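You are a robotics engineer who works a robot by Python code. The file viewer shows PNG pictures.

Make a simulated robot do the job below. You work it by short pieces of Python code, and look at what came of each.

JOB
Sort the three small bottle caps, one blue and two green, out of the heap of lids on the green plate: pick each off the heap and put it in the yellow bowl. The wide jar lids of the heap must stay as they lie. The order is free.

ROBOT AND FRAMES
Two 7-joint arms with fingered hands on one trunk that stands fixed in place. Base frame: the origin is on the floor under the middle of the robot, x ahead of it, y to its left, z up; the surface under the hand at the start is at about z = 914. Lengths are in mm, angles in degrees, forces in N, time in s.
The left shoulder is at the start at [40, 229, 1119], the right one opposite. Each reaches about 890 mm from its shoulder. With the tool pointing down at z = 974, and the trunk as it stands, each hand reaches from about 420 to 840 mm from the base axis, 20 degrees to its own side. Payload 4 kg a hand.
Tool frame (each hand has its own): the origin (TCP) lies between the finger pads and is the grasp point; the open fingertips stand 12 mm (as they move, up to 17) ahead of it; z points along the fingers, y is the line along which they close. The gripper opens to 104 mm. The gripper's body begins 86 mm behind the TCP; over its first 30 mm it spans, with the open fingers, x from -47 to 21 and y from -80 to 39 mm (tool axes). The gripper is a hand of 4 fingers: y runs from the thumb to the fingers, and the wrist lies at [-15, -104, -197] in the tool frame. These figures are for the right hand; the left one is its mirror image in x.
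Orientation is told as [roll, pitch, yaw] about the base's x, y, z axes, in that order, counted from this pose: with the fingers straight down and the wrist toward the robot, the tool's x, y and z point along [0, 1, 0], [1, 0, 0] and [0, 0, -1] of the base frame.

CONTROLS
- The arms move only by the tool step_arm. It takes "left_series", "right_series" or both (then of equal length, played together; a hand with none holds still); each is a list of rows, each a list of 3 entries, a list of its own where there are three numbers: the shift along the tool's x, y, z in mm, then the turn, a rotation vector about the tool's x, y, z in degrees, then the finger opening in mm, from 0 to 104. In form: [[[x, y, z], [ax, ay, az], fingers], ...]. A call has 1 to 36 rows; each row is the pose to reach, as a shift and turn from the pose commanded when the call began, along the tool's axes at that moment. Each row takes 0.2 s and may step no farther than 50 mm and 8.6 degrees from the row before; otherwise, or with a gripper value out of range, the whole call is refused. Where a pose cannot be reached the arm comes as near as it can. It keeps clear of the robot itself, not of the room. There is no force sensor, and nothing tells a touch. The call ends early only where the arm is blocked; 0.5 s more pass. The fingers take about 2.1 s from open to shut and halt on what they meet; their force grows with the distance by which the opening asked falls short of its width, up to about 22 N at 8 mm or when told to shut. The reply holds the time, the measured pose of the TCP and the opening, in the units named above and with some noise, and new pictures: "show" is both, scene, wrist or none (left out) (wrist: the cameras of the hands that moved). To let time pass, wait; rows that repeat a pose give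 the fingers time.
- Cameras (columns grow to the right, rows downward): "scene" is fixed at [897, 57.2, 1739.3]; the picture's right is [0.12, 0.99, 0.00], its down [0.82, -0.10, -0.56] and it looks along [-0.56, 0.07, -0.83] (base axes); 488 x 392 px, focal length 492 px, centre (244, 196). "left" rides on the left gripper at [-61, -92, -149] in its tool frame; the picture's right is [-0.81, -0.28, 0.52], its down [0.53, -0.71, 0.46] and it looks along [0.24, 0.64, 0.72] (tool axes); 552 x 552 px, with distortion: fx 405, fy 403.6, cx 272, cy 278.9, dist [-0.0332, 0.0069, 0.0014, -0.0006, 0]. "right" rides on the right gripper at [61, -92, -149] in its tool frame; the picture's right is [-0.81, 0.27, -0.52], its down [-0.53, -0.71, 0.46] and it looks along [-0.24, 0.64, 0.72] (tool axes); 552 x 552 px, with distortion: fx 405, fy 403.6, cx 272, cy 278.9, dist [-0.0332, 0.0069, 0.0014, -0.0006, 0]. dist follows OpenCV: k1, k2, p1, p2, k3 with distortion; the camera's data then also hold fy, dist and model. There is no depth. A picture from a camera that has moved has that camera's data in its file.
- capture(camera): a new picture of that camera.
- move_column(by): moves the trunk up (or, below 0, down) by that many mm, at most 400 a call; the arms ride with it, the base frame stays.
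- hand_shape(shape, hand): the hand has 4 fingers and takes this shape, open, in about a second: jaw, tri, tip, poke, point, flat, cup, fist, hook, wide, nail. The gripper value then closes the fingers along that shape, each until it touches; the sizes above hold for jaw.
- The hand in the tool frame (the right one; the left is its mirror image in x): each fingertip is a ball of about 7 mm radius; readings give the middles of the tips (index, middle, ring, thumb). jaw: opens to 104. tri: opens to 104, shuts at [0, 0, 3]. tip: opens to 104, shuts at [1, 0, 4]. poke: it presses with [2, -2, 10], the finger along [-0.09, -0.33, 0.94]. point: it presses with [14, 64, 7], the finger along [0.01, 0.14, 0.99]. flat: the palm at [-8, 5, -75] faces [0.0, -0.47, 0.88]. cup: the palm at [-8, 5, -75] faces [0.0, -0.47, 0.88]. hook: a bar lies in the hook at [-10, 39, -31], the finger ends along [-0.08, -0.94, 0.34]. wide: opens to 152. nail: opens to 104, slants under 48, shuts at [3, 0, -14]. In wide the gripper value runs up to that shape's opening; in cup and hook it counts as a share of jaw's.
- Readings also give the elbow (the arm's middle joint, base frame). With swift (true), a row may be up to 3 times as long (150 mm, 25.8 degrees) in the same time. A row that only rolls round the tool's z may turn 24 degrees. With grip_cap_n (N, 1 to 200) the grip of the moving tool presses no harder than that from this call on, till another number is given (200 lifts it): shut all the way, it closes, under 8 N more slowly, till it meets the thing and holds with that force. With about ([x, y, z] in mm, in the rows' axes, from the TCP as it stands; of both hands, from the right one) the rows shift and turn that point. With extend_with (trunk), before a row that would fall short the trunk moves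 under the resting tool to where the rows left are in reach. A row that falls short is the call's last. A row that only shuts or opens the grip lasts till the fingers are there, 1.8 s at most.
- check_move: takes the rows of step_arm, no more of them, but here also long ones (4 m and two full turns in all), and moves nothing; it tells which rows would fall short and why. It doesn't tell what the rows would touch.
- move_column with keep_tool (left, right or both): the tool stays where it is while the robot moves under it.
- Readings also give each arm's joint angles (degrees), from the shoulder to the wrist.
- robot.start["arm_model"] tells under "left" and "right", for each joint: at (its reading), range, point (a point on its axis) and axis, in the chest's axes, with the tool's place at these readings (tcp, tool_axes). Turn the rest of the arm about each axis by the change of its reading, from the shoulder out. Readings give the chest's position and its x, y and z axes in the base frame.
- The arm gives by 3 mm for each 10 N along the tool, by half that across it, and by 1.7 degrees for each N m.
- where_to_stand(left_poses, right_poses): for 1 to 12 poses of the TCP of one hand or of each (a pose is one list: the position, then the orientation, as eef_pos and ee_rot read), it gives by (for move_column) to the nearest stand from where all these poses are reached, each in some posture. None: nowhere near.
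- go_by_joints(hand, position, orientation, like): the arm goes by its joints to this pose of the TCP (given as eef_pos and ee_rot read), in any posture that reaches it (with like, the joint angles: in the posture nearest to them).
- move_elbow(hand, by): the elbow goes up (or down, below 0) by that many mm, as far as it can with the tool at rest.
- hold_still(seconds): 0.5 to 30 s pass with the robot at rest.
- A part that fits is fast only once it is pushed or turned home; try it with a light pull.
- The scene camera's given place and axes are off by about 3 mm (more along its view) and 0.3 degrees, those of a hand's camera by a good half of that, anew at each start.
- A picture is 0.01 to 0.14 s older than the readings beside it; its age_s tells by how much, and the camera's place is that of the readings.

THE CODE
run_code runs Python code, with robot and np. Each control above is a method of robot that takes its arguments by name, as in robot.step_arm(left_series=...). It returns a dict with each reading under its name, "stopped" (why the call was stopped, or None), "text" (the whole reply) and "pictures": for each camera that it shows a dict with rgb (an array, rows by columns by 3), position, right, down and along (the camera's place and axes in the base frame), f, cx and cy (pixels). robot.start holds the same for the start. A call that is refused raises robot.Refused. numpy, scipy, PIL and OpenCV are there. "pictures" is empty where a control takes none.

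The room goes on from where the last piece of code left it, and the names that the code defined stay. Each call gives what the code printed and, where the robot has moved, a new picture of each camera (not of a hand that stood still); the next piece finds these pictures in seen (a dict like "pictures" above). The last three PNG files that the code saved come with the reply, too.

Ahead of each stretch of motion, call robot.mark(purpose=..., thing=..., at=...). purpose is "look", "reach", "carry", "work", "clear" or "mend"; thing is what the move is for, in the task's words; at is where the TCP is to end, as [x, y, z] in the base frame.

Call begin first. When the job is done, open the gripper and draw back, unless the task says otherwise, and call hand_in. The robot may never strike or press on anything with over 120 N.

Request:
begin()

```text
The code runs in /workdir/runs/start0.
clock: 0.0
left_eef_pos: [485.6, 368.1, 1228.8]
left_ee_rot: [0.1, 0.1, 0.1]
left_opening: 103.7
left_shape: jaw
left_fingertips: [[-5.7, 57.9, 3.0], [10.5, 58.9, 4.3], [27.8, 59.8, 0.4], [-0.2, -59.5, 1.8]]
left_joint angles: [99.7, 58.9, -43.1, 99.3, 78.6, -114.0, 32.1]
left_elbow: [228.8, 512.2, 1171.8]
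right_eef_pos: [613.5, -129.7, 1228.7]
right_ee_rot: [0.0, 0.1, 0.0]
right_opening: 103.5
right_shape: jaw
right_fingertips: [[4.9, 57.9, 3.0], [-10.4, 58.9, 4.6], [-27.5, 58.9, 0.4], [-0.3, -58.5, 1.4]]
right_joint angles: [124.4, 27.7, -89.2, 76.9, -92.8, 88.6, -130.8]
right_elbow: [301.7, -363.6, 1298.1]
trunk travel left (down, up): [-325.0, 182.0]
chest position: [14.9, 0.4, 1119.8]
chest axes: [[0.9999, 0.0, -0.0136], [0.0, 1.0, 0.0], [0.0136, 0.0, 0.9999]]
at 0 s; pictures: scene, right, left
```

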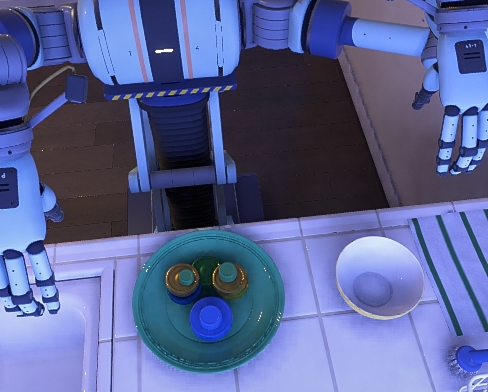

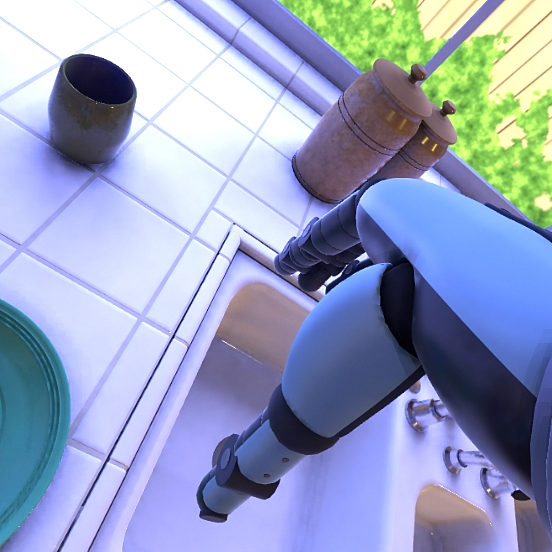

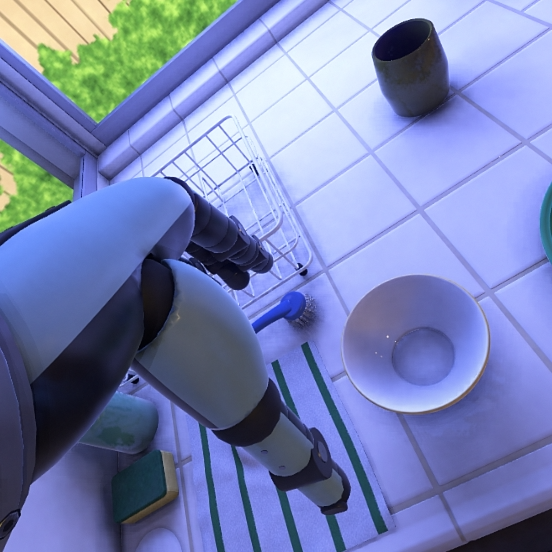

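```python
import numpy as np, cv2
from PIL import Image
S=robot.start
print(S.keys())
for k,v in S.items():
    if k not in('pictures','text'): print(k,v)
for c,p in S['pictures'].items():
    print(c,{k:(v if k!='rgb' else v.shape) for k,v in p.items()})
def crop(p,box,sc,name):
    im=Image.fromarray(p['rgb']).crop(box); im=im.resize((im.width*sc,im.height*sc),Image.LANCZOS); im.save(name)
crop(S['pictures']['scene'],(120,215,300,385),6,'a.png')
crop(S['pictures']['scene'],(0,0,488,392),2,'b.png')
```

```text
dict_keys(['stopped', 'text', 'clock', 'left_eef_pos', 'left_ee_rot', 'left_opening', 'left_shape', 'left_fingertips', 'left_joint angles', 'left_elbow', 'right_eef_pos', 'right_ee_rot', 'right_opening', 'right_shape', 'right_fingertips', 'right_joint angles', 'right_elbow', 'trunk travel left (down, up)', 'chest position', 'chest axes', 'pictures', 'arm_model'])
stopped None
clock 0.0
left_eef_pos [485.6, 368.1, 1228.8]
left_ee_rot [0.1, 0.1, 0.1]
left_opening 103.7
left_shape jaw
left_fingertips [[-5.7, 57.9, 3.0], [10.5, 58.9, 4.3], [27.8, 59.8, 0.4], [-0.2, -59.5, 1.8]]
left_joint angles [99.7, 58.9, -43.1, 99.3, 78.6, -114.0, 32.1]
left_elbow [228.8, 512.2, 1171.8]
right_eef_pos [613.5, -129.7, 1228.7]
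right_ee_rot [0.0, 0.1, 0.0]
right_opening 103.5
right_shape jaw
right_fingertips [[4.9, 57.9, 3.0], [-10.4, 58.9, 4.6], [-27.5, 58.9, 0.4], [-0.3, -58.5, 1.4]]
right_joint angles [124.4, 27.7, -89.2, 76.9, -92.8, 88.6, -130.8]
right_elbow [301.7, -363.6, 1298.1]
trunk travel left (down, up) [-325.0, 182.0]
chest position [14.9, 0.4, 1119.8]
chest axes [[0.9999, 0.0, -0.0136], [0.0, 1.0, 0.0], [0.0136, 0.0, 0.9999]]
arm_model {'left': {'at': [99.72, 58.88, -43.09, 99.27, 78.56, -113.96, 32.09], 'range': [[-66.0, 170.0], [-23.0, 147.0], [-147.0, 147.0], [2.0, 144.0], [-164.0, 164.0], [-115.0, 115.0], [-172.0, 172.0]], 'point': [[24.8, 157.9, 0.7], [24.8, 228.9, 0.7], [77.3, 317.4, 10.4], [213.3, 513.1, 58.2], [266.4, 488.0, 145.7], [342.4, 383.6, 317.1], [376.7, 383.7, 274.0]], 'axis': [[0.0, -1.0, 0.0], [-0.1823, 0.0, 0.9832], [-0.5081, -0.8561, -0.0942], [0.7393, -0.3774, -0.5577], [-0.3542, 0.4864, -0.7987], [-0.4146, -0.8473, -0.332], [-0.6222, -0.0024, 0.7829]], 'slides': [False, False, False, False, False, False, False], 'tcp': [451.9, 369.1, 122.6], 'tool_axes': [[-0.0016, 1.0, 0.0018], [0.9997, 0.0016, 0.0257], [0.0257, 0.0018, -0.9997]]}, 'right': {'at': [124.45, 27.73, -89.22, 76.93, -92.76, 88.65, -130.81], 'range': [[-66.0, 170.0], [-23.0, 147.0], [-147.0, 147.0], [2.0, 144.0], [-164.0, 164.0], [-115.0, 115.0], [-172.0, 172.0]], 'point': [[24.8, -157.9, 0.7], [24.8, -228.9, 0.7], [99.5, -277.0, 53.5], [285.2, -362.3, 185.1], [357.2, -305.8, 237.4], [470.0, -143.5, 320.6], [504.3, -143.5, 277.6]], 'axis': [[0.0, -1.0, 0.0], [0.5768, 0.0, -0.8169], [0.723, -0.4654, 0.5106], [-0.5819, -0.012, 0.8131], [0.5262, 0.7568, 0.3877], [-0.5913, 0.6533, -0.4728], [0.6234, -0.0017, -0.7819]], 'slides': [False, False, False, False, False, False, False], 'tcp': [579.8, -128.8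, 126.3], 'tool_axes': [[0.0008, 1.0, -0.0015], [0.9996, -0.0008, 0.0273], [0.0273, -0.0015, -0.9996]]}}
scene {'position': array([ 897. ,   57.2, 1739.3]), 'right': array([0.1222, 0.9925, 0.    ]), 'down': array([ 0.8213, -0.1011, -0.5615]), 'along': array([-0.5573,  0.0686, -0.8275]), 'f': 491.9, 'cx': 244.0, 'cy': 196.0, 'age_s': 0.028, 'rgb': (392, 488, 3)}
right {'position': array([ 522. ,  -66.6, 1378.7]), 'right': array([ 0.2734, -0.8101,  0.5186]), 'down': array([-0.714 , -0.5321, -0.4551]), 'along': array([ 0.6446, -0.2459, -0.7239]), 'f': 405.0, 'cx': 272.0, 'cy': 278.9, 'fy': 403.6, 'dist': array([-0.0332,  0.0069,  0.0014, -0.0006,  0.    ]), 'model': 'radial', 'age_s': 0.018, 'rgb': (552, 552, 3)}
left {'position': array([ 393.2,  307.7, 1378.8]), 'right': array([-0.2764, -0.8092, -0.5185]), 'down': array([-0.7142,  0.534 , -0.4526]), 'along': array([ 0.6431,  0.2452, -0.7254]), 'f': 405.0, 'cx': 272.0, 'cy': 278.9, 'fy': 403.6, 'dist': array([-0.0332,  0.0069,  0.0014, -0.0006,  0.    ]), 'model': 'radial', 'age_s': 0.025, 'rgb': (552, 552, 3)}
at 0 s; pictures: a.png, b.png
```

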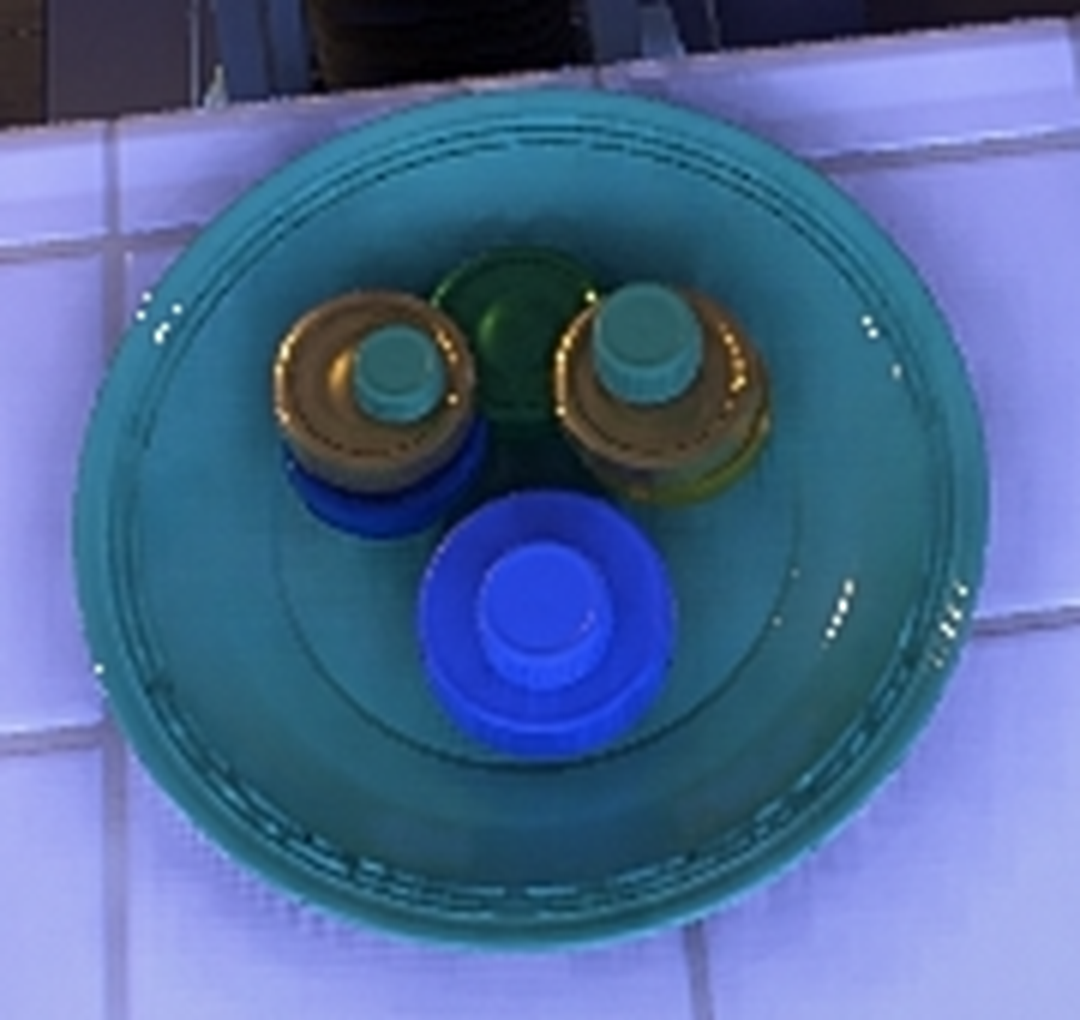

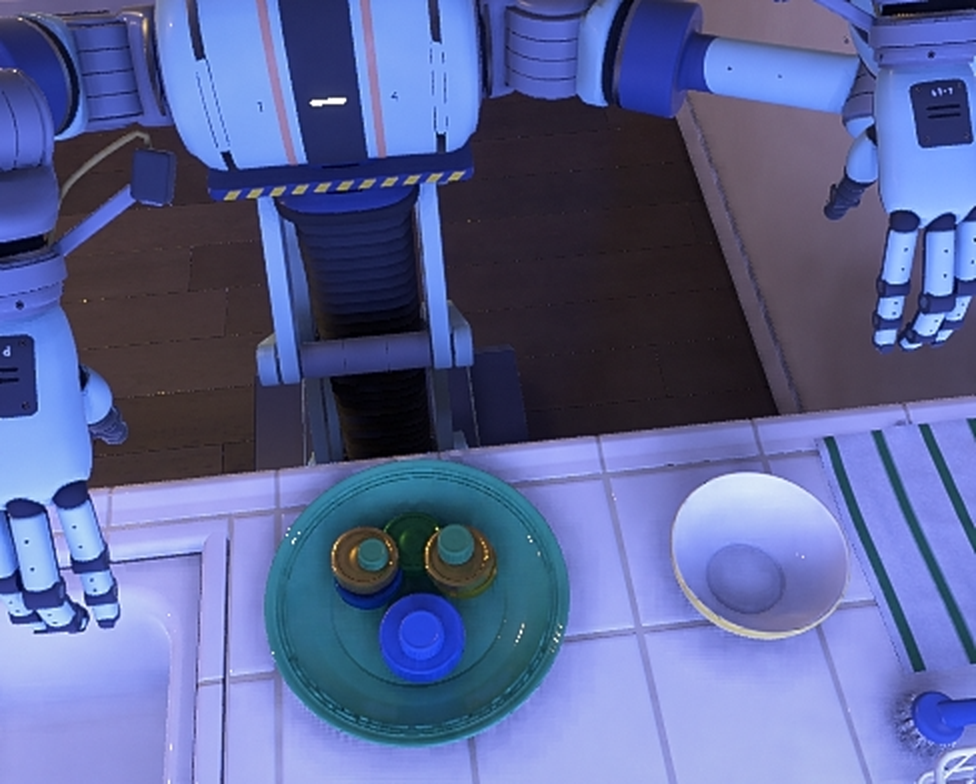

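```python
from scipy.spatial.transform import Rotation as Rot
from scipy.optimize import least_squares
def ray(p,u,v):
    if 'dist' in p:
        K=np.array([[p['f'],0,p['cx']],[0,p['fy'],p['cy']],[0,0,1]])
        x,y=cv2.undistortPoints(np.array([[[u,v]]],float),K,np.array(p['dist']))[0,0]
    else:
        x=(u-p['cx'])/p['f'];y=(v-p['cy'])/p['f']
    d=np.array(p['along'])+x*np.array(p['right'])+y*np.array(p['down'])
    return np.array(p['position']),d/np.linalg.norm(d)
def atz(p,u,v,z):
    o,d=ray(p,u,v);return o+d*(z-o[2])/d[2]
def proj(p,P):
    P=np.atleast_2d(P)-p['position']
    x=P@p['right'];y=P@p['down'];z=P@p['along'];x=x/z;y=y/z
    if 'dist' in p:
        k1,k2,p1,p2,k3=p['dist'];r2=x*x+y*y;g=1+k1*r2+k2*r2*r2
        x,y=x*g+2*p1*x*y+p2*(r2+2*x*x),y*g+p1*(r2+2*y*y)+2*p2*x*y
    return np.c_[p['cx']+p['f']*x,p['cy']+p.get('fy',p['f'])*y]
def tri(obs):
    A=np.zeros((3,3));b=np.zeros(3)
    for p,u,v in obs:
        o,d=ray(p,u,v);M=np.eye(3)-np.outer(d,d);A+=M;b+=M@o
    X=np.linalg.solve(A,b)
    return X,[proj(p,X)[0]-[u,v] for p,u,v in obs]
ims=[]
for i in range(8):
    r=robot.capture(camera='scene'); ims.append(r['pictures']['scene']['rgb'].astype(float))
print(r['clock'] if 'clock' in r else r.keys())
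sc0=dict(S['pictures']['scene']); sc0['rgb']=np.mean(ims,0).round().astype(np.uint8)
crop(sc0,(155,245,265,350),10,'a.png')
crop(sc0,(325,225,435,330),9,'b.png')
crop(S['pictures']['left'],(330,260,510,430),6,'c.png')
for n,(u,v) in dict(g1=(186.2,275.3),g2=(228,269),b=(210.7,314.5),plate=(209,301),bowlb=(373,289),bowlr=(380,276)).items():
    print(n,[atz(sc0,u,v,z).round(1) for z in (914,950,980)])
```

```text
dict_keys(['stopped', 'text', 'taken', 'pictures'])
g1 [array([ 5.021e+02, -6.000e-01,  9.140e+02]), array([519.3,   1.9, 950. ]), array([533.7,   4. , 980. ])]
g2 [array([498.9,  76.5, 914. ]), array([516.2,  75.7, 950. ]), array([530.7,  75. , 980. ])]
b [array([581.8,  37.5, 914. ]), array([595.5,  38.4, 950. ]), array([607. ,  39.1, 980. ])]
plate [array([556.7,  36.6, 914. ]), array([571.5,  37.5, 950. ]), array([583.9,  38.3, 980. ])]
bowlb [array([570., 331., 914.]), array([584.2, 319.1, 950. ]), array([596.1, 309.1, 980. ])]
bowlr [array([546.7, 350.5, 914. ]), array([562. , 337.7, 950. ]), array([574.8, 327.1, 980. ])]
at 0 s; pictures: a.png, b.png, c.png
```

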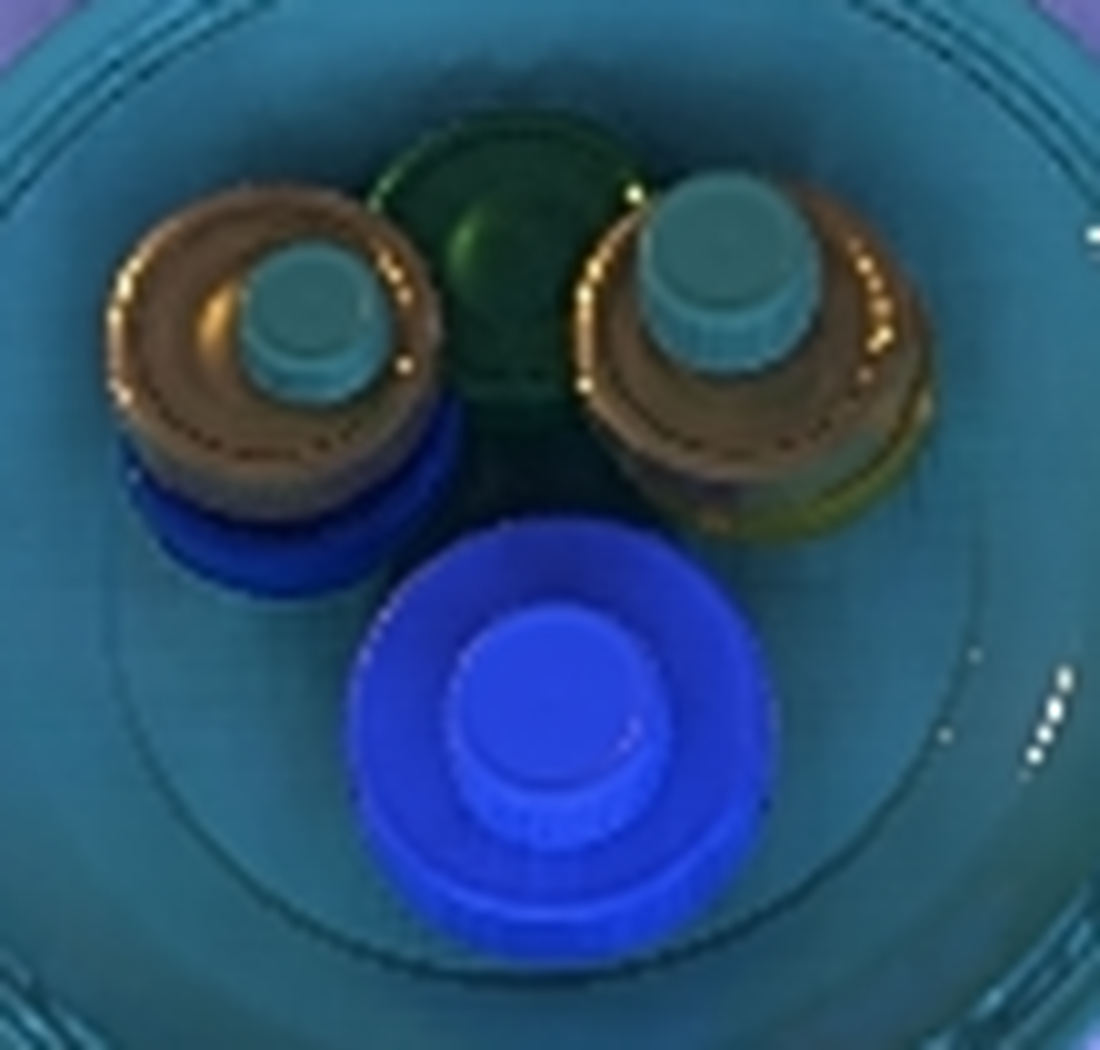

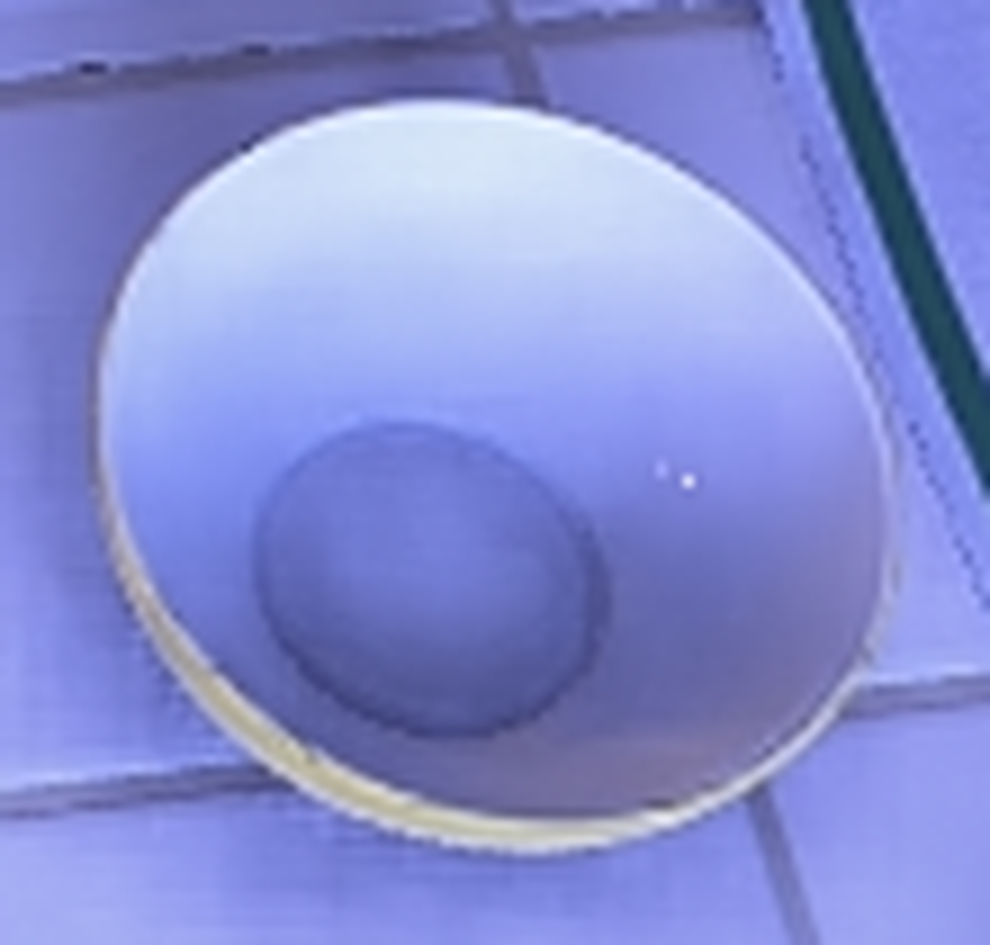

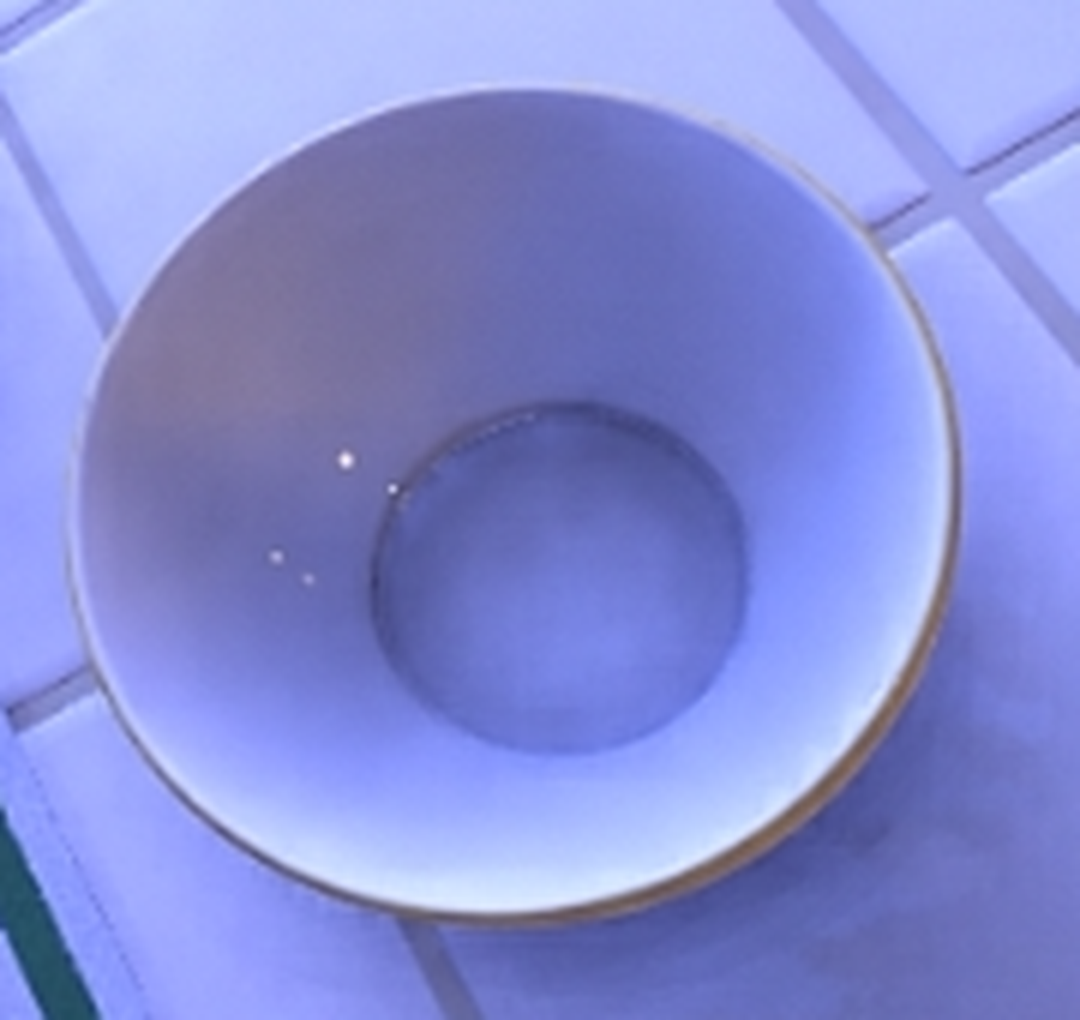

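```python
def circ(c,r,n=180,nrm=None):
    t=np.linspace(0,2*np.pi,n,endpoint=False)
    return np.c_[c[0]+r*np.cos(t),c[1]+r*np.sin(t),np.full(n,c[2])]
def fitcirc(obs,x0,fixz=None):
    def res(x):
        z=x[2] if fixz is None else fixz
        out=[]
        for p,pts in obs:
            for u,v in pts:
                P=atz(p,u,v,z); out.append(np.hypot(P[0]-x[0],P[1]-x[1])-x[3])
        if fixz is not None: out.append(x[2]-fixz)
        return np.array(out)
    s=least_squares(res,x0);return s.x.round(1),np.std(s.fun).round(2)
def un(pts,box,sc): return [(box[0]+x/sc-0.5,box[1]+y/sc-0.5) for x,y in pts]
L0=S['pictures']['left']
rimS=un([(440,100),(250,150),(130,280),(100,420),(130,560),(250,720),(400,805),(560,828),(740,780),(870,640),(895,520),(850,340),(720,190),(580,118)],(325,225),9)
rimL=un([(540,86),(300,145),(120,325),(72,520),(110,700),(270,865),(490,918),(700,865),(880,690),(953,470),(890,255),(720,125)],(330,260),6)
print('rim',fitcirc([(sc0,rimS),(L0,rimL)],[570,330,970,70]))
flS=un([(400,424),(290,465),(256,560),(310,680),(450,738),(570,695),(608,600),(545,475)],(325,225),9)
flL=un([(570,402),(440,450),(372,590),(430,705),(560,755),(690,700),(748,570),(700,455)],(330,260),6)
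print('floor',fitcirc([(sc0,flS),(L0,flL)],[570,330,920,30]))
# tile corner
print(tri([(sc0,*un([(0,0)],(0,0),1)[0])]) if False else '')
B=(155,245)
for n,pts,low in (('g1',[(310,243),(243,303),(310,358),(377,300)],(316,405)),('g2',[(722,172),(640,245),(722,308),(808,240)],(728,375)),('b',[(553,605),(453,697),(553,788),(655,697)],(557,852))):
    for z in (940,950,960,970,980):
        x,e=fitcirc([(sc0,un(pts,B,10))],[550,40,z,15],fixz=z)
        o,d=ray(sc0,*un([low],B,10)[0])
        # height of the side
        zz=np.linspace(z-40,z,400); rr=[np.hypot(*(atz(sc0,*un([low],B,10)[0],q)[:2]-x[:2])) for q in zz]
        k=np.argmin(np.abs(np.array(rr)-x[3]*1.03))
        print(n,x,e,'h',round(z-zz[k],1))
def Rof(rpy):
    R0=np.array([[0,1,0],[1,0,0],[0,0,-1]],float).T
    return Rot.from_euler('xyz',rpy,degrees=True).as_matrix()@R0
for yaw in (0,-20,-40,-60,-80):
    print(yaw,robot.where_to_stand(left_poses=[[525,5,960,0,0,yaw],[525,75,960,0,0,yaw],[595,38,950,0,0,yaw],[570,330,945,0,0,yaw],[570,330,1050,0,0,yaw]])['text'])
```

```text
rim (array([573.9, 326.6, 985.2,  73.4]), np.float64(1.36))
floor (array([574.8, 326.7, 927.5,  33.8]), np.float64(1.0))

g1 [5.129e+02 1.000e-01 9.400e+02 1.150e+01] 0.32 h 18.3
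g1 [5.177e+02 8.000e-01 9.500e+02 1.140e+01] 0.32 h 18.0
g1 [522.5   1.5 960.   11.2] 0.32 h 17.9
g1 [527.3   2.2 970.   11.1] 0.31 h 17.6
g1 [532.1   2.9 980.   10.9] 0.31 h 17.5
g2 [510.1  74.1 940.   14.2] 0.74 h 25.6
g2 [515.   73.9 950.   14. ] 0.73 h 25.2
g2 [519.8  73.7 960.   13.8] 0.72 h 25.0
g2 [524.6  73.5 970.   13.6] 0.71 h 24.9
g2 [529.5  73.2 980.   13.5] 0.7 h 24.2
b [590.8  36.9 940.   16.6] 0.44 h 28.7
b [594.6  37.1 950.   16.4] 0.44 h 28.4
b [598.4  37.4 960.   16.1] 0.43 h 28.4
b [602.3  37.7 970.   15.9] 0.42 h 27.8
b [606.1  37.9 980.   15.7] 0.42 h 27.5
0 by: 0.0
-20 by: 0.0
-40 by: 0.0
-60 by: 0.0
-80 by: 0.0
at 0 s; pictures: scene
```

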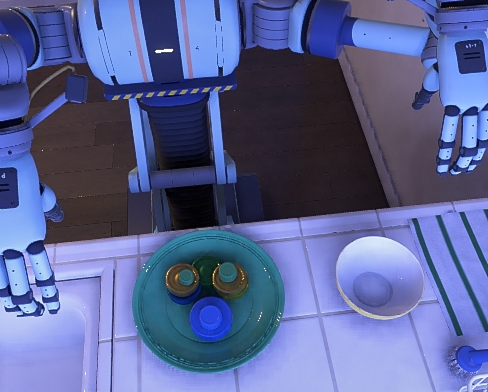

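```python
cmd={'p':np.array([485.6,368.1,1228.8]),'R':Rof([0.0,0.0,0.0]),'o':104.}
def rows_for(poses):
    rows=[]
    for p,R,o in poses:
        rows.append([list(map(float,cmd['R'].T@(np.array(p)-cmd['p']))),list(map(float,Rot.from_matrix(cmd['R'].T@R).as_rotvec(degrees=True))),float(o)])
    return rows
def ease(n):
    t=np.arange(1,n+1)/n
    return 0.5*(t*t*(3-2*t))+0.5*t if n>2 else t
def path(ctrl,R1,o1,n,prof=None):
    # Bezier from the commanded place through control points, evenly by length with soft ends
    C=np.array([cmd['p']]+[np.array(c,float) for c in ctrl]);t=np.linspace(0,1,400)
    from math import comb
    m=len(C)-1
    P=sum(comb(m,i)*((1-t)**(m-i)*t**i)[:,None]*C[i] for i in range(m+1))
    s=np.r_[0,np.cumsum(np.linalg.norm(np.diff(P,axis=0),axis=1))]
    rv=Rot.from_matrix(cmd['R'].T@R1).as_rotvec()
    out=[]
    for e in (ease(n) if prof is None else prof):
        p=np.array([np.interp(e*s[-1],s,P[:,k]) for k in range(3)]) if s[-1]>1e-6 else C[-1]
        out.append((p,cmd['R']@Rot.from_rotvec(rv*e).as_matrix(),cmd['o']+(o1-cmd['o'])*e))
    return out
def go(poses,**kw):
    r=robot.step_arm(left_series=rows_for(poses),**kw)
    cmd['p'],cmd['R'],cmd['o']=np.array(poses[-1][0],float),poses[-1][1],poses[-1][2]
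    print('stopped',r['stopped']); 
    for k in ('clock','left_eef_pos','left_ee_rot','left_opening','left_fingertips','left_joint angles','left_elbow'): print(k,r[k])
    print('cmd',cmd['p'].round(1))
    return r
ps=path([[505,190,1190],[523,78,1130],[523,74,1060]],Rof([0,0,-30]),60,11)
print(robot.check_move(left_series=rows_for(ps))['text'])
print(robot.check_move(left_series=rows_for([([523,74,1060],Rof([0,0,-30]),60),([523,74,955],Rof([0,0,-30]),60),([523,74,1060],Rof([0,0,-30]),60),([574,327,1060],Rof([0,0,-30]),60),([574,327,945],Rof([0,0,-30]),60),([574,327,1060],Rof([0,0,-30]),60),([525,2,1020],Rof([0,0,-30]),60),([525,2,955],Rof([0,0,-30]),60)]))['text'])
```

```text
every row is in reach
left fingertips at the last pose, as now bent (base frame): [[569.0, 41.0, 1056.0], [578.0, 56.0, 1055.0], [588.0, 70.0, 1059.0], [470.0, 105.0, 1057.0]]
every row is in reach
left fingertips at the last pose, as now bent (base frame): [[571.0, -30.0, 951.0], [580.0, -16.0, 950.0], [590.0, -2.0, 954.0], [473.0, 33.0, 952.0]]
at 0 s; pictures: scene
```

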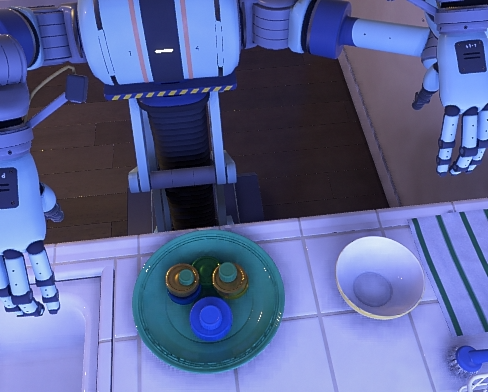

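```python
robot.mark(purpose='reach',thing='green bottle cap (nearest the bowl)',at=[523,74,1045])
r=robot.hand_shape(shape='tri',hand='left'); print(r['text'])
ps=path([[505,190,1180],[523,78,1120],[523,74,1045]],Rof([0,0,-30]),56,11)
r=go(ps,show='both')
P1=r['pictures']
```

```text
clock: 0.9
left_eef_pos: [486.9, 370.5, 1227.8]
left_ee_rot: [0.2, 0.1, 0.1]
left_opening: 102.3
left_shape: tri
left_fingertips: [[-7.9, 58.5, 2.5], [8.8, 58.8, 3.5], [24.7, -8.0, -51.5], [-0.2, -59.5, 1.8]]
left_joint angles: [99.6, 59.0, -43.1, 99.4, 78.6, -114.0, 32.1]
left_elbow: [228.8, 512.2, 1171.8]
right_eef_pos: [612.9, -128.7, 1228.1]
right_ee_rot: [0.0, 0.1, -0.1]
right_opening: 103.5
right_shape: jaw
right_fingertips: [[4.9, 57.9, 3.0], [-10.4, 58.9, 4.6], [-27.5, 58.9, 0.4], [-0.3, -58.5, 1.4]]
right_joint angles: [124.4, 27.8, -89.2, 77.0, -92.7, 88.7, -130.8]
right_elbow: [301.9, -364.3, 1298.7]
trunk travel left (down, up): [-325.0, 182.0]
chest position: [14.8, 0.4, 1119.8]
chest axes: [[0.9999, 0.0, -0.0136], [0.0, 1.0, 0.0], [0.0136, 0.0, 0.9999]]
stopped None
clock 4.3
left_eef_pos [521.5, 76.3, 1044.8]
left_ee_rot [0.1, 0.0, -29.7]
left_opening 55.4
left_fingertips [[-7.6, 34.6, 3.8], [8.7, 35.4, 4.2], [24.5, -6.5, -55.2], [-0.1, -35.4, 3.0]]
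left_joint angles [88.0, 37.3, -64.4, 113.6, 71.3, -86.3, 43.0]
left_elbow [329.9, 420.2, 1124.2]
cmd [ 523.   74. 1045.]
at 4 s; pictures: scene, left
```

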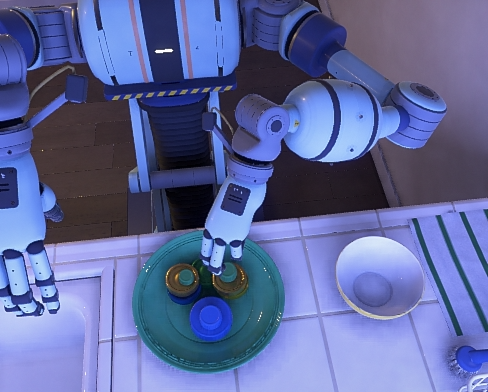

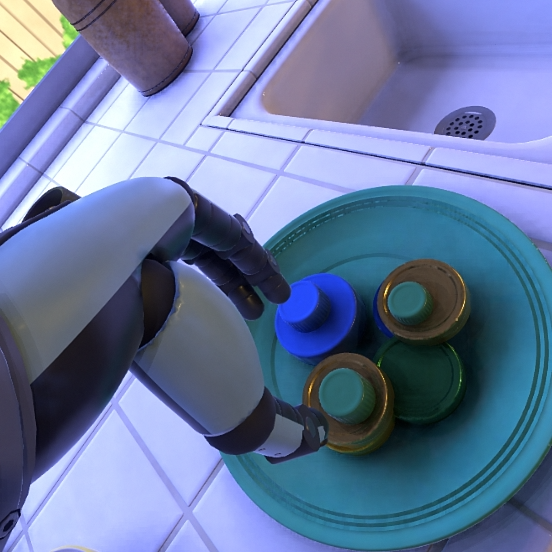

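```python
def avgcap(cam,n=6):
    ims=[];ps=[]
    for i in range(n):
        p=robot.capture(camera=cam)['pictures'][cam]; ims.append(p['rgb'].astype(float)); ps.append(p)
    q=dict(p); q['rgb']=np.mean(ims,0).round().astype(np.uint8)
    for k in ('position','right','down','along'): q[k]=np.mean([x[k] for x in ps],0)
    return q
L1=avgcap('left')
print({k:v for k,v in L1.items() if k!='rgb'}, P1['left']['position'])
def crop2(p,box,sc,name,gam=0.7):
    a=(255*(p['rgb']/255.)**gam).astype(np.uint8)
    im=Image.fromarray(a).crop(box); im=im.resize((im.width*sc,im.height*sc),Image.BICUBIC); im.save(name)
crop2(L1,(295,345,405,460),10,'a.png')
crop2(L1,(365,250,480,355),10,'b.png')
crop2(L1,(265,265,375,370),10,'c.png')
```

```text
{'position': array([ 411.9,   67.5, 1193.2]), 'right': array([-0.6399, -0.5655, -0.5202]), 'down': array([-0.3521,  0.8175, -0.4557]), 'along': array([ 0.683 , -0.1084, -0.7223]), 'f': 405.0, 'cx': 272.0, 'cy': 278.9, 'fy': 403.6, 'dist': array([-0.0332,  0.0069,  0.0014, -0.0006,  0.    ]), 'model': 'radial', 'age_s': 0.022} [ 411.9   67.5 1193.2]
at 4 s; pictures: a.png, b.png, c.png
```

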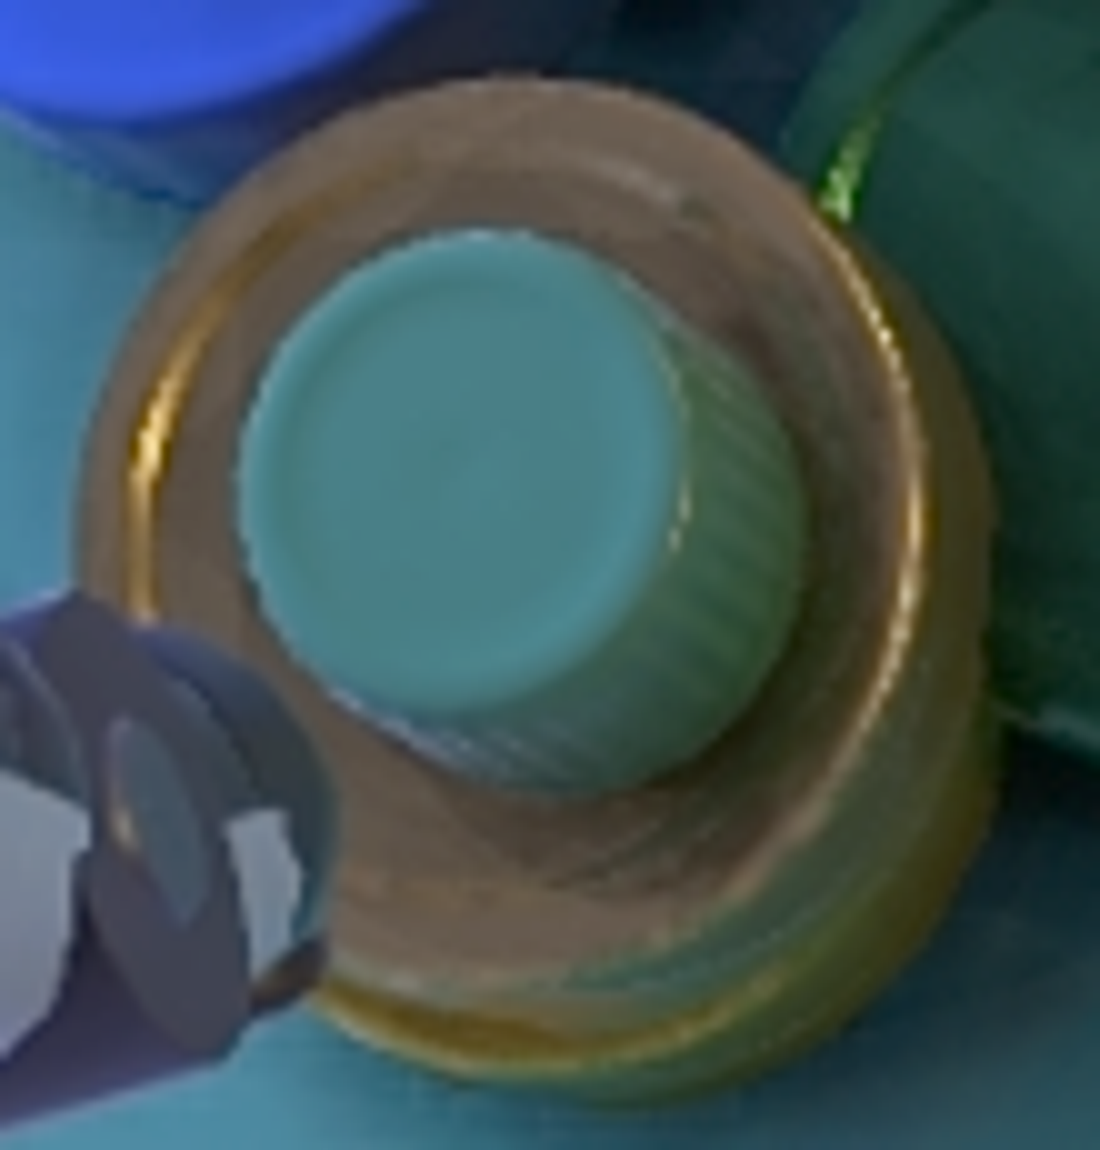

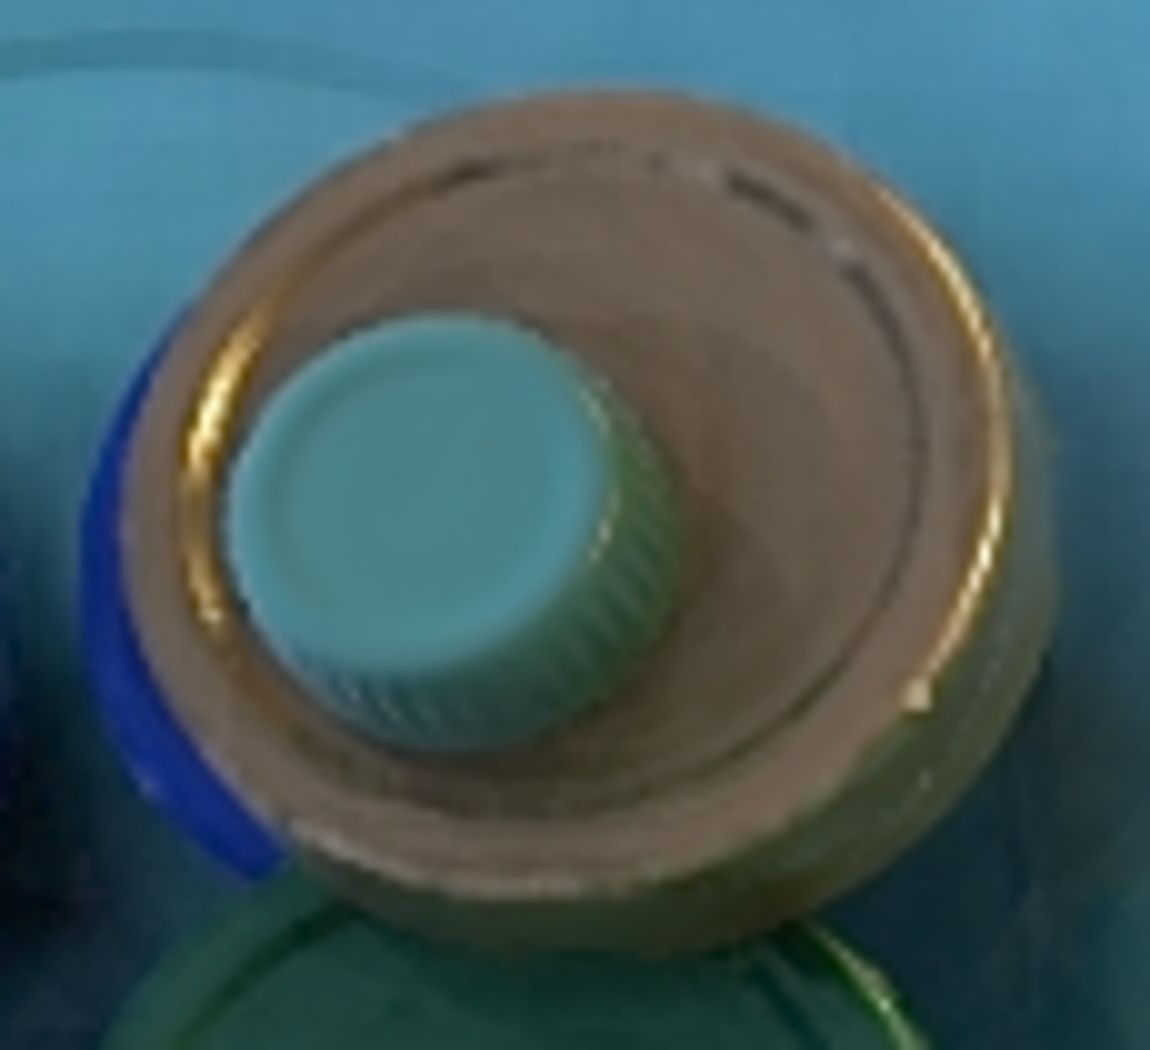

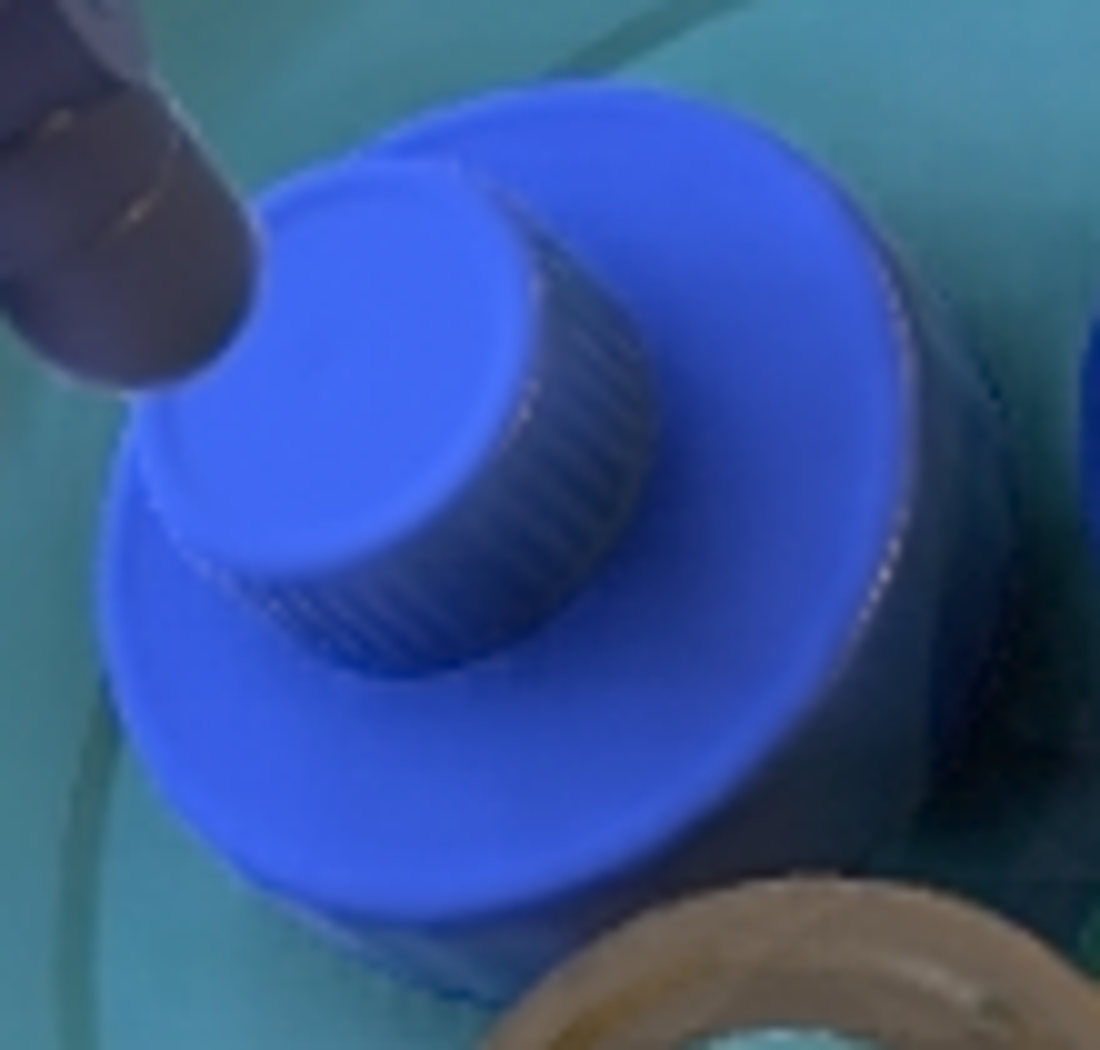

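```python
np.set_printoptions(suppress=True,precision=2)
A_=(295,345);B_=(365,250);C_=(265,265)
topL=dict(g2=un([(490,229),(350,275),(265,390),(240,500),(275,630),(350,700),(450,718),(570,670),(660,560),(685,440),(650,320),(580,252)],A_,10),
 g1=un([(450,312),(330,350),(250,435),(228,520),(260,620),(340,672),(420,678),(520,635),(595,540),(612,460),(580,380),(520,328)],B_,10),
 b=un([(400,156),(300,180),(135,430),(175,530),(290,578),(400,545),(490,450),(538,320),(510,215)],C_,10))
botL=dict(g2=un([(770,400),(803,520),(780,650),(700,750),(580,797),(480,782)],A_,10),
 g1=un([(670,480),(682,550),(650,640),(560,725),(450,752),(380,738)],B_,10),
 b=un([(640,330),(660,420),(620,530),(520,635),(400,680),(330,660)],C_,10))
topS=dict(g1=un([(310,243),(243,303),(310,358),(377,300)],B,10),g2=un([(722,172),(640,245),(722,310),(808,240)],B,10),b=un([(553,605),(453,697),(553,790),(657,697)],B,10))
botS=dict(g1=un([(316,405),(265,383),(370,380)],B,10),g2=un([(728,375),(665,350),(795,345)],B,10),b=un([(557,852),(485,822),(635,818)],B,10))
lidL=dict(g2=un([(520,76),(280,150),(120,370),(78,550),(480,1000),(760,880),(925,520),(860,270),(700,120)],A_,10),
 g1=un([(620,90),(380,145),(200,305),(122,520),(210,750),(520,895),(800,800),(1005,500),(940,240),(800,130)],B_,10),
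 b=un([(590,78),(400,135),(100,590),(170,810),(400,920),(680,830),(880,600),(915,400),(820,170)],C_,10))
lidS=dict(g1=un([(270,182),(108,335),(270,482),(435,325)],B,10),g2=un([(578,330),(745,480),(915,330),(800,188)],B,10),b=un([(560,516),(347,720),(560,920),(770,720)],B,10))
caps={}
for n in topL:
    t,e=fitcirc([(sc0,topS[n]),(L1,topL[n])],[550,40,965,15]); b,e2=fitcirc([(sc0,botS[n]),(L1,botL[n])],[t[0],t[1],950,15])
    l,e3=fitcirc([(sc0,lidS[n]),(L1,lidL[n])],[t[0],t[1],950,30])
    print(n,'top',t,e,'bot',b,e2,'lid',l,e3)
    print('   left only', fitcirc([(L1,topL[n])],t,fixz=t[2]), 'scene only',fitcirc([(sc0,topS[n])],t,fixz=t[2]))
    for dz in (12,14,16,18,20): print('    h',dz,fitcirc([(L1,botL[n])],t,fixz=t[2]-dz))
    caps[n]=t
# check of the fingertips in the hand picture
im=Image.fromarray(L1['rgb']).resize((1104,1104),Image.BICUBIC);a=np.array(im)
Rm=Rof(r['left_ee_rot']);pm=np.array(r['left_eef_pos'])
for t in r['left_fingertips']:
    P=pm+Rm@np.array(t);uv=proj(L1,P)[0];rad=405*7/((P-L1['position'])@L1['along'])
    cv2.circle(a,(int(uv[0]*2+.5),int(uv[1]*2+.5)),int(rad*2),(255,0,0),1)
Image.fromarray(a).save('a.png')
```

```text
g2 top [525.1  73.3 970.7  14.1] 0.5 bot [526.   73.5 951.9  15.5] 0.1 lid [532.3  75.5 950.5  28.9] 0.42
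   left only (array([525.1,  73.2, 970.7,  14.2]), np.float64(0.32)) scene only (array([525.1,  73.4, 970.7,  13.7]), np.float64(0.63))
    h 12 (array([522.9,  73.3, 958.7,  15.2]), np.float64(0.06))
    h 14 (array([523.8,  73.4, 956.7,  15.3]), np.float64(0.06))
    h 16 (array([524.8,  73.4, 954.7,  15.5]), np.float64(0.06))
    h 18 (array([525.7,  73.5, 952.7,  15.6]), np.float64(0.06))
    h 20 (array([526.7,  73.5, 950.7,  15.7]), np.float64(0.06))
g1 top [524.8   3.3 964.4  11.9] 0.78 bot [525.3   2.7 952.4  13.2] 0.29 lid [523.9  -4.8 952.5  28. ] 0.64
   left only (array([524.9,   3.7, 964.4,  12.1]), np.float64(0.33)) scene only (array([524.6,   1.8, 964.4,  11.1]), np.float64(0.31))
    h 12 (array([525.6,   2.8, 952.4,  13.4]), np.float64(0.08))
    h 14 (array([526.5,   2.3, 950.4,  13.5]), np.float64(0.08))
    h 16 (array([527.5,   1.8, 948.4,  13.6]), np.float64(0.08))
    h 18 (array([528.4,   1.2, 946.4,  13.7]), np.float64(0.08))
    h 20 (array([529.4,   0.7, 944.4,  13.8]), np.float64(0.08))
b top [598.5  37.6 959.8  16.7] 0.44 bot [599.6  37.2 941.6  18.5] 0.27 lid [594.4  37.4 940.9  34.9] 0.46
   left only (array([598.5,  37.6, 959.8,  16.9]), np.float64(0.23)) scene only (array([598.5,  37.5, 959.8,  16.3]), np.float64(0.43))
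    h 12 (array([595.1,  37.8, 947.8,  18.2]), np.float64(0.24))
    h 14 (array([596.6,  37.6, 945.8,  18.3]), np.float64(0.24))
    h 16 (array([598.1,  37.4, 943.8,  18.5]), np.float64(0.24))
    h 18 (array([599.6,  37.1, 941.8,  18.6]), np.float64(0.24))
    h 20 (array([601.1,  36.9, 939.8,  18.8]), np.float64(0.25))
at 4 s; pictures: a.png
```

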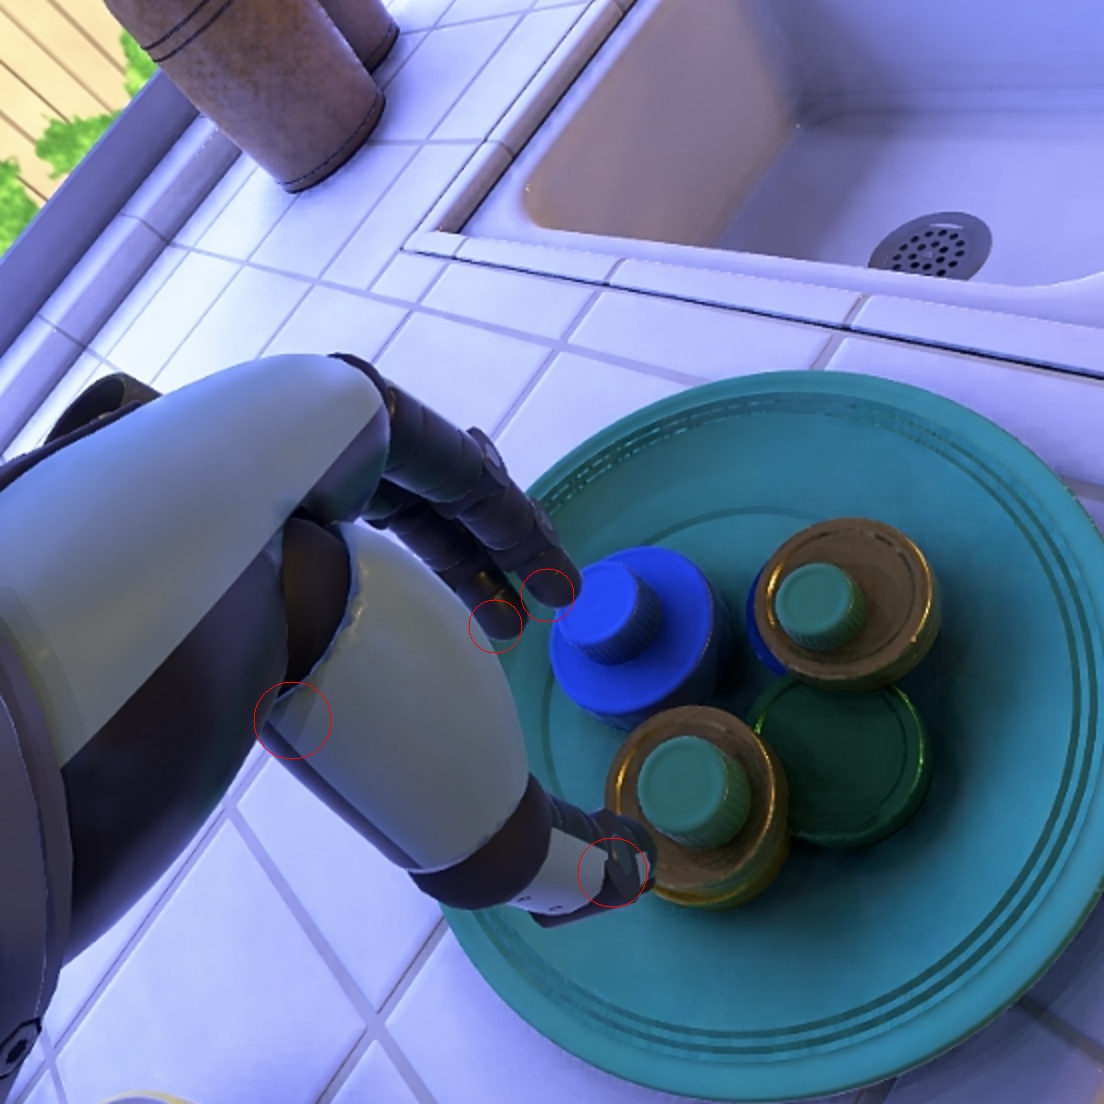

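```python
def overlay(p,pos,rot,tips,box,sc,extra=()):
    a=(255*(p['rgb']/255.)**0.6).astype(np.uint8)
    im=Image.fromarray(a).crop(box); a=np.array(im.resize((im.width*sc,im.height*sc),Image.BICUBIC))
    Rm=Rof(rot)
    for t in tips:
        P=np.array(pos)+Rm@np.array(t);uv=proj(p,P)[0];rad=p['f']*7/((P-p['position'])@p['along'])
        cv2.circle(a,(int((uv[0]+.5-box[0])*sc),int((uv[1]+.5-box[1])*sc)),int(rad*sc),(255,0,0),1)
    for C in extra:
        uv=(proj(p,C)+.5-np.array(box[:2]))*sc
        cv2.polylines(a,[uv.round().astype(np.int32)],True,(255,255,0),1)
    return a
a1=overlay(S['pictures']['left'],S['left_eef_pos'],S['left_ee_rot'],S['left_fingertips'],(200,220,380,540),3)
a2=overlay(S['pictures']['right'],S['right_eef_pos'],S['right_ee_rot'],S['right_fingertips'],(164,220,344,540),3)
Image.fromarray(np.hstack([a1,a2[:,::-1]])).save('a.png')
sc1=avgcap('scene')
Image.fromarray(overlay(sc1,r['left_eef_pos'],r['left_ee_rot'],r['left_fingertips'],(180,220,260,300),12)).save('b.png')
for p,pos,rot in ((S['pictures']['left'],S['left_eef_pos'],S['left_ee_rot']),(L1,r['left_eef_pos'],r['left_ee_rot']),(S['pictures']['right'],S['right_eef_pos'],S['right_ee_rot'])):
    Rm=Rof(rot);print(Rm.T@(p['position']-pos),[np.round(Rm.T@p[k],4).tolist() for k in('right','down','along')])
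```

```text
[ -59.98  -92.77 -149.94] [[-0.8096, -0.2769, 0.5176], [0.5345, -0.7125, 0.4548], [0.2428, 0.6448, 0.7247]]
[ -61.69  -90.84 -148.51] [[-0.8092, -0.2757, 0.5188], [0.5349, -0.7109, 0.4566], [0.243, 0.647, 0.7227]]
[  63.1   -91.76 -149.84] [[-0.8101, 0.2725, -0.5191], [-0.5321, -0.7132, 0.4563], [-0.2459, 0.6459, 0.7228]]
at 4 s; pictures: a.png, b.png
```

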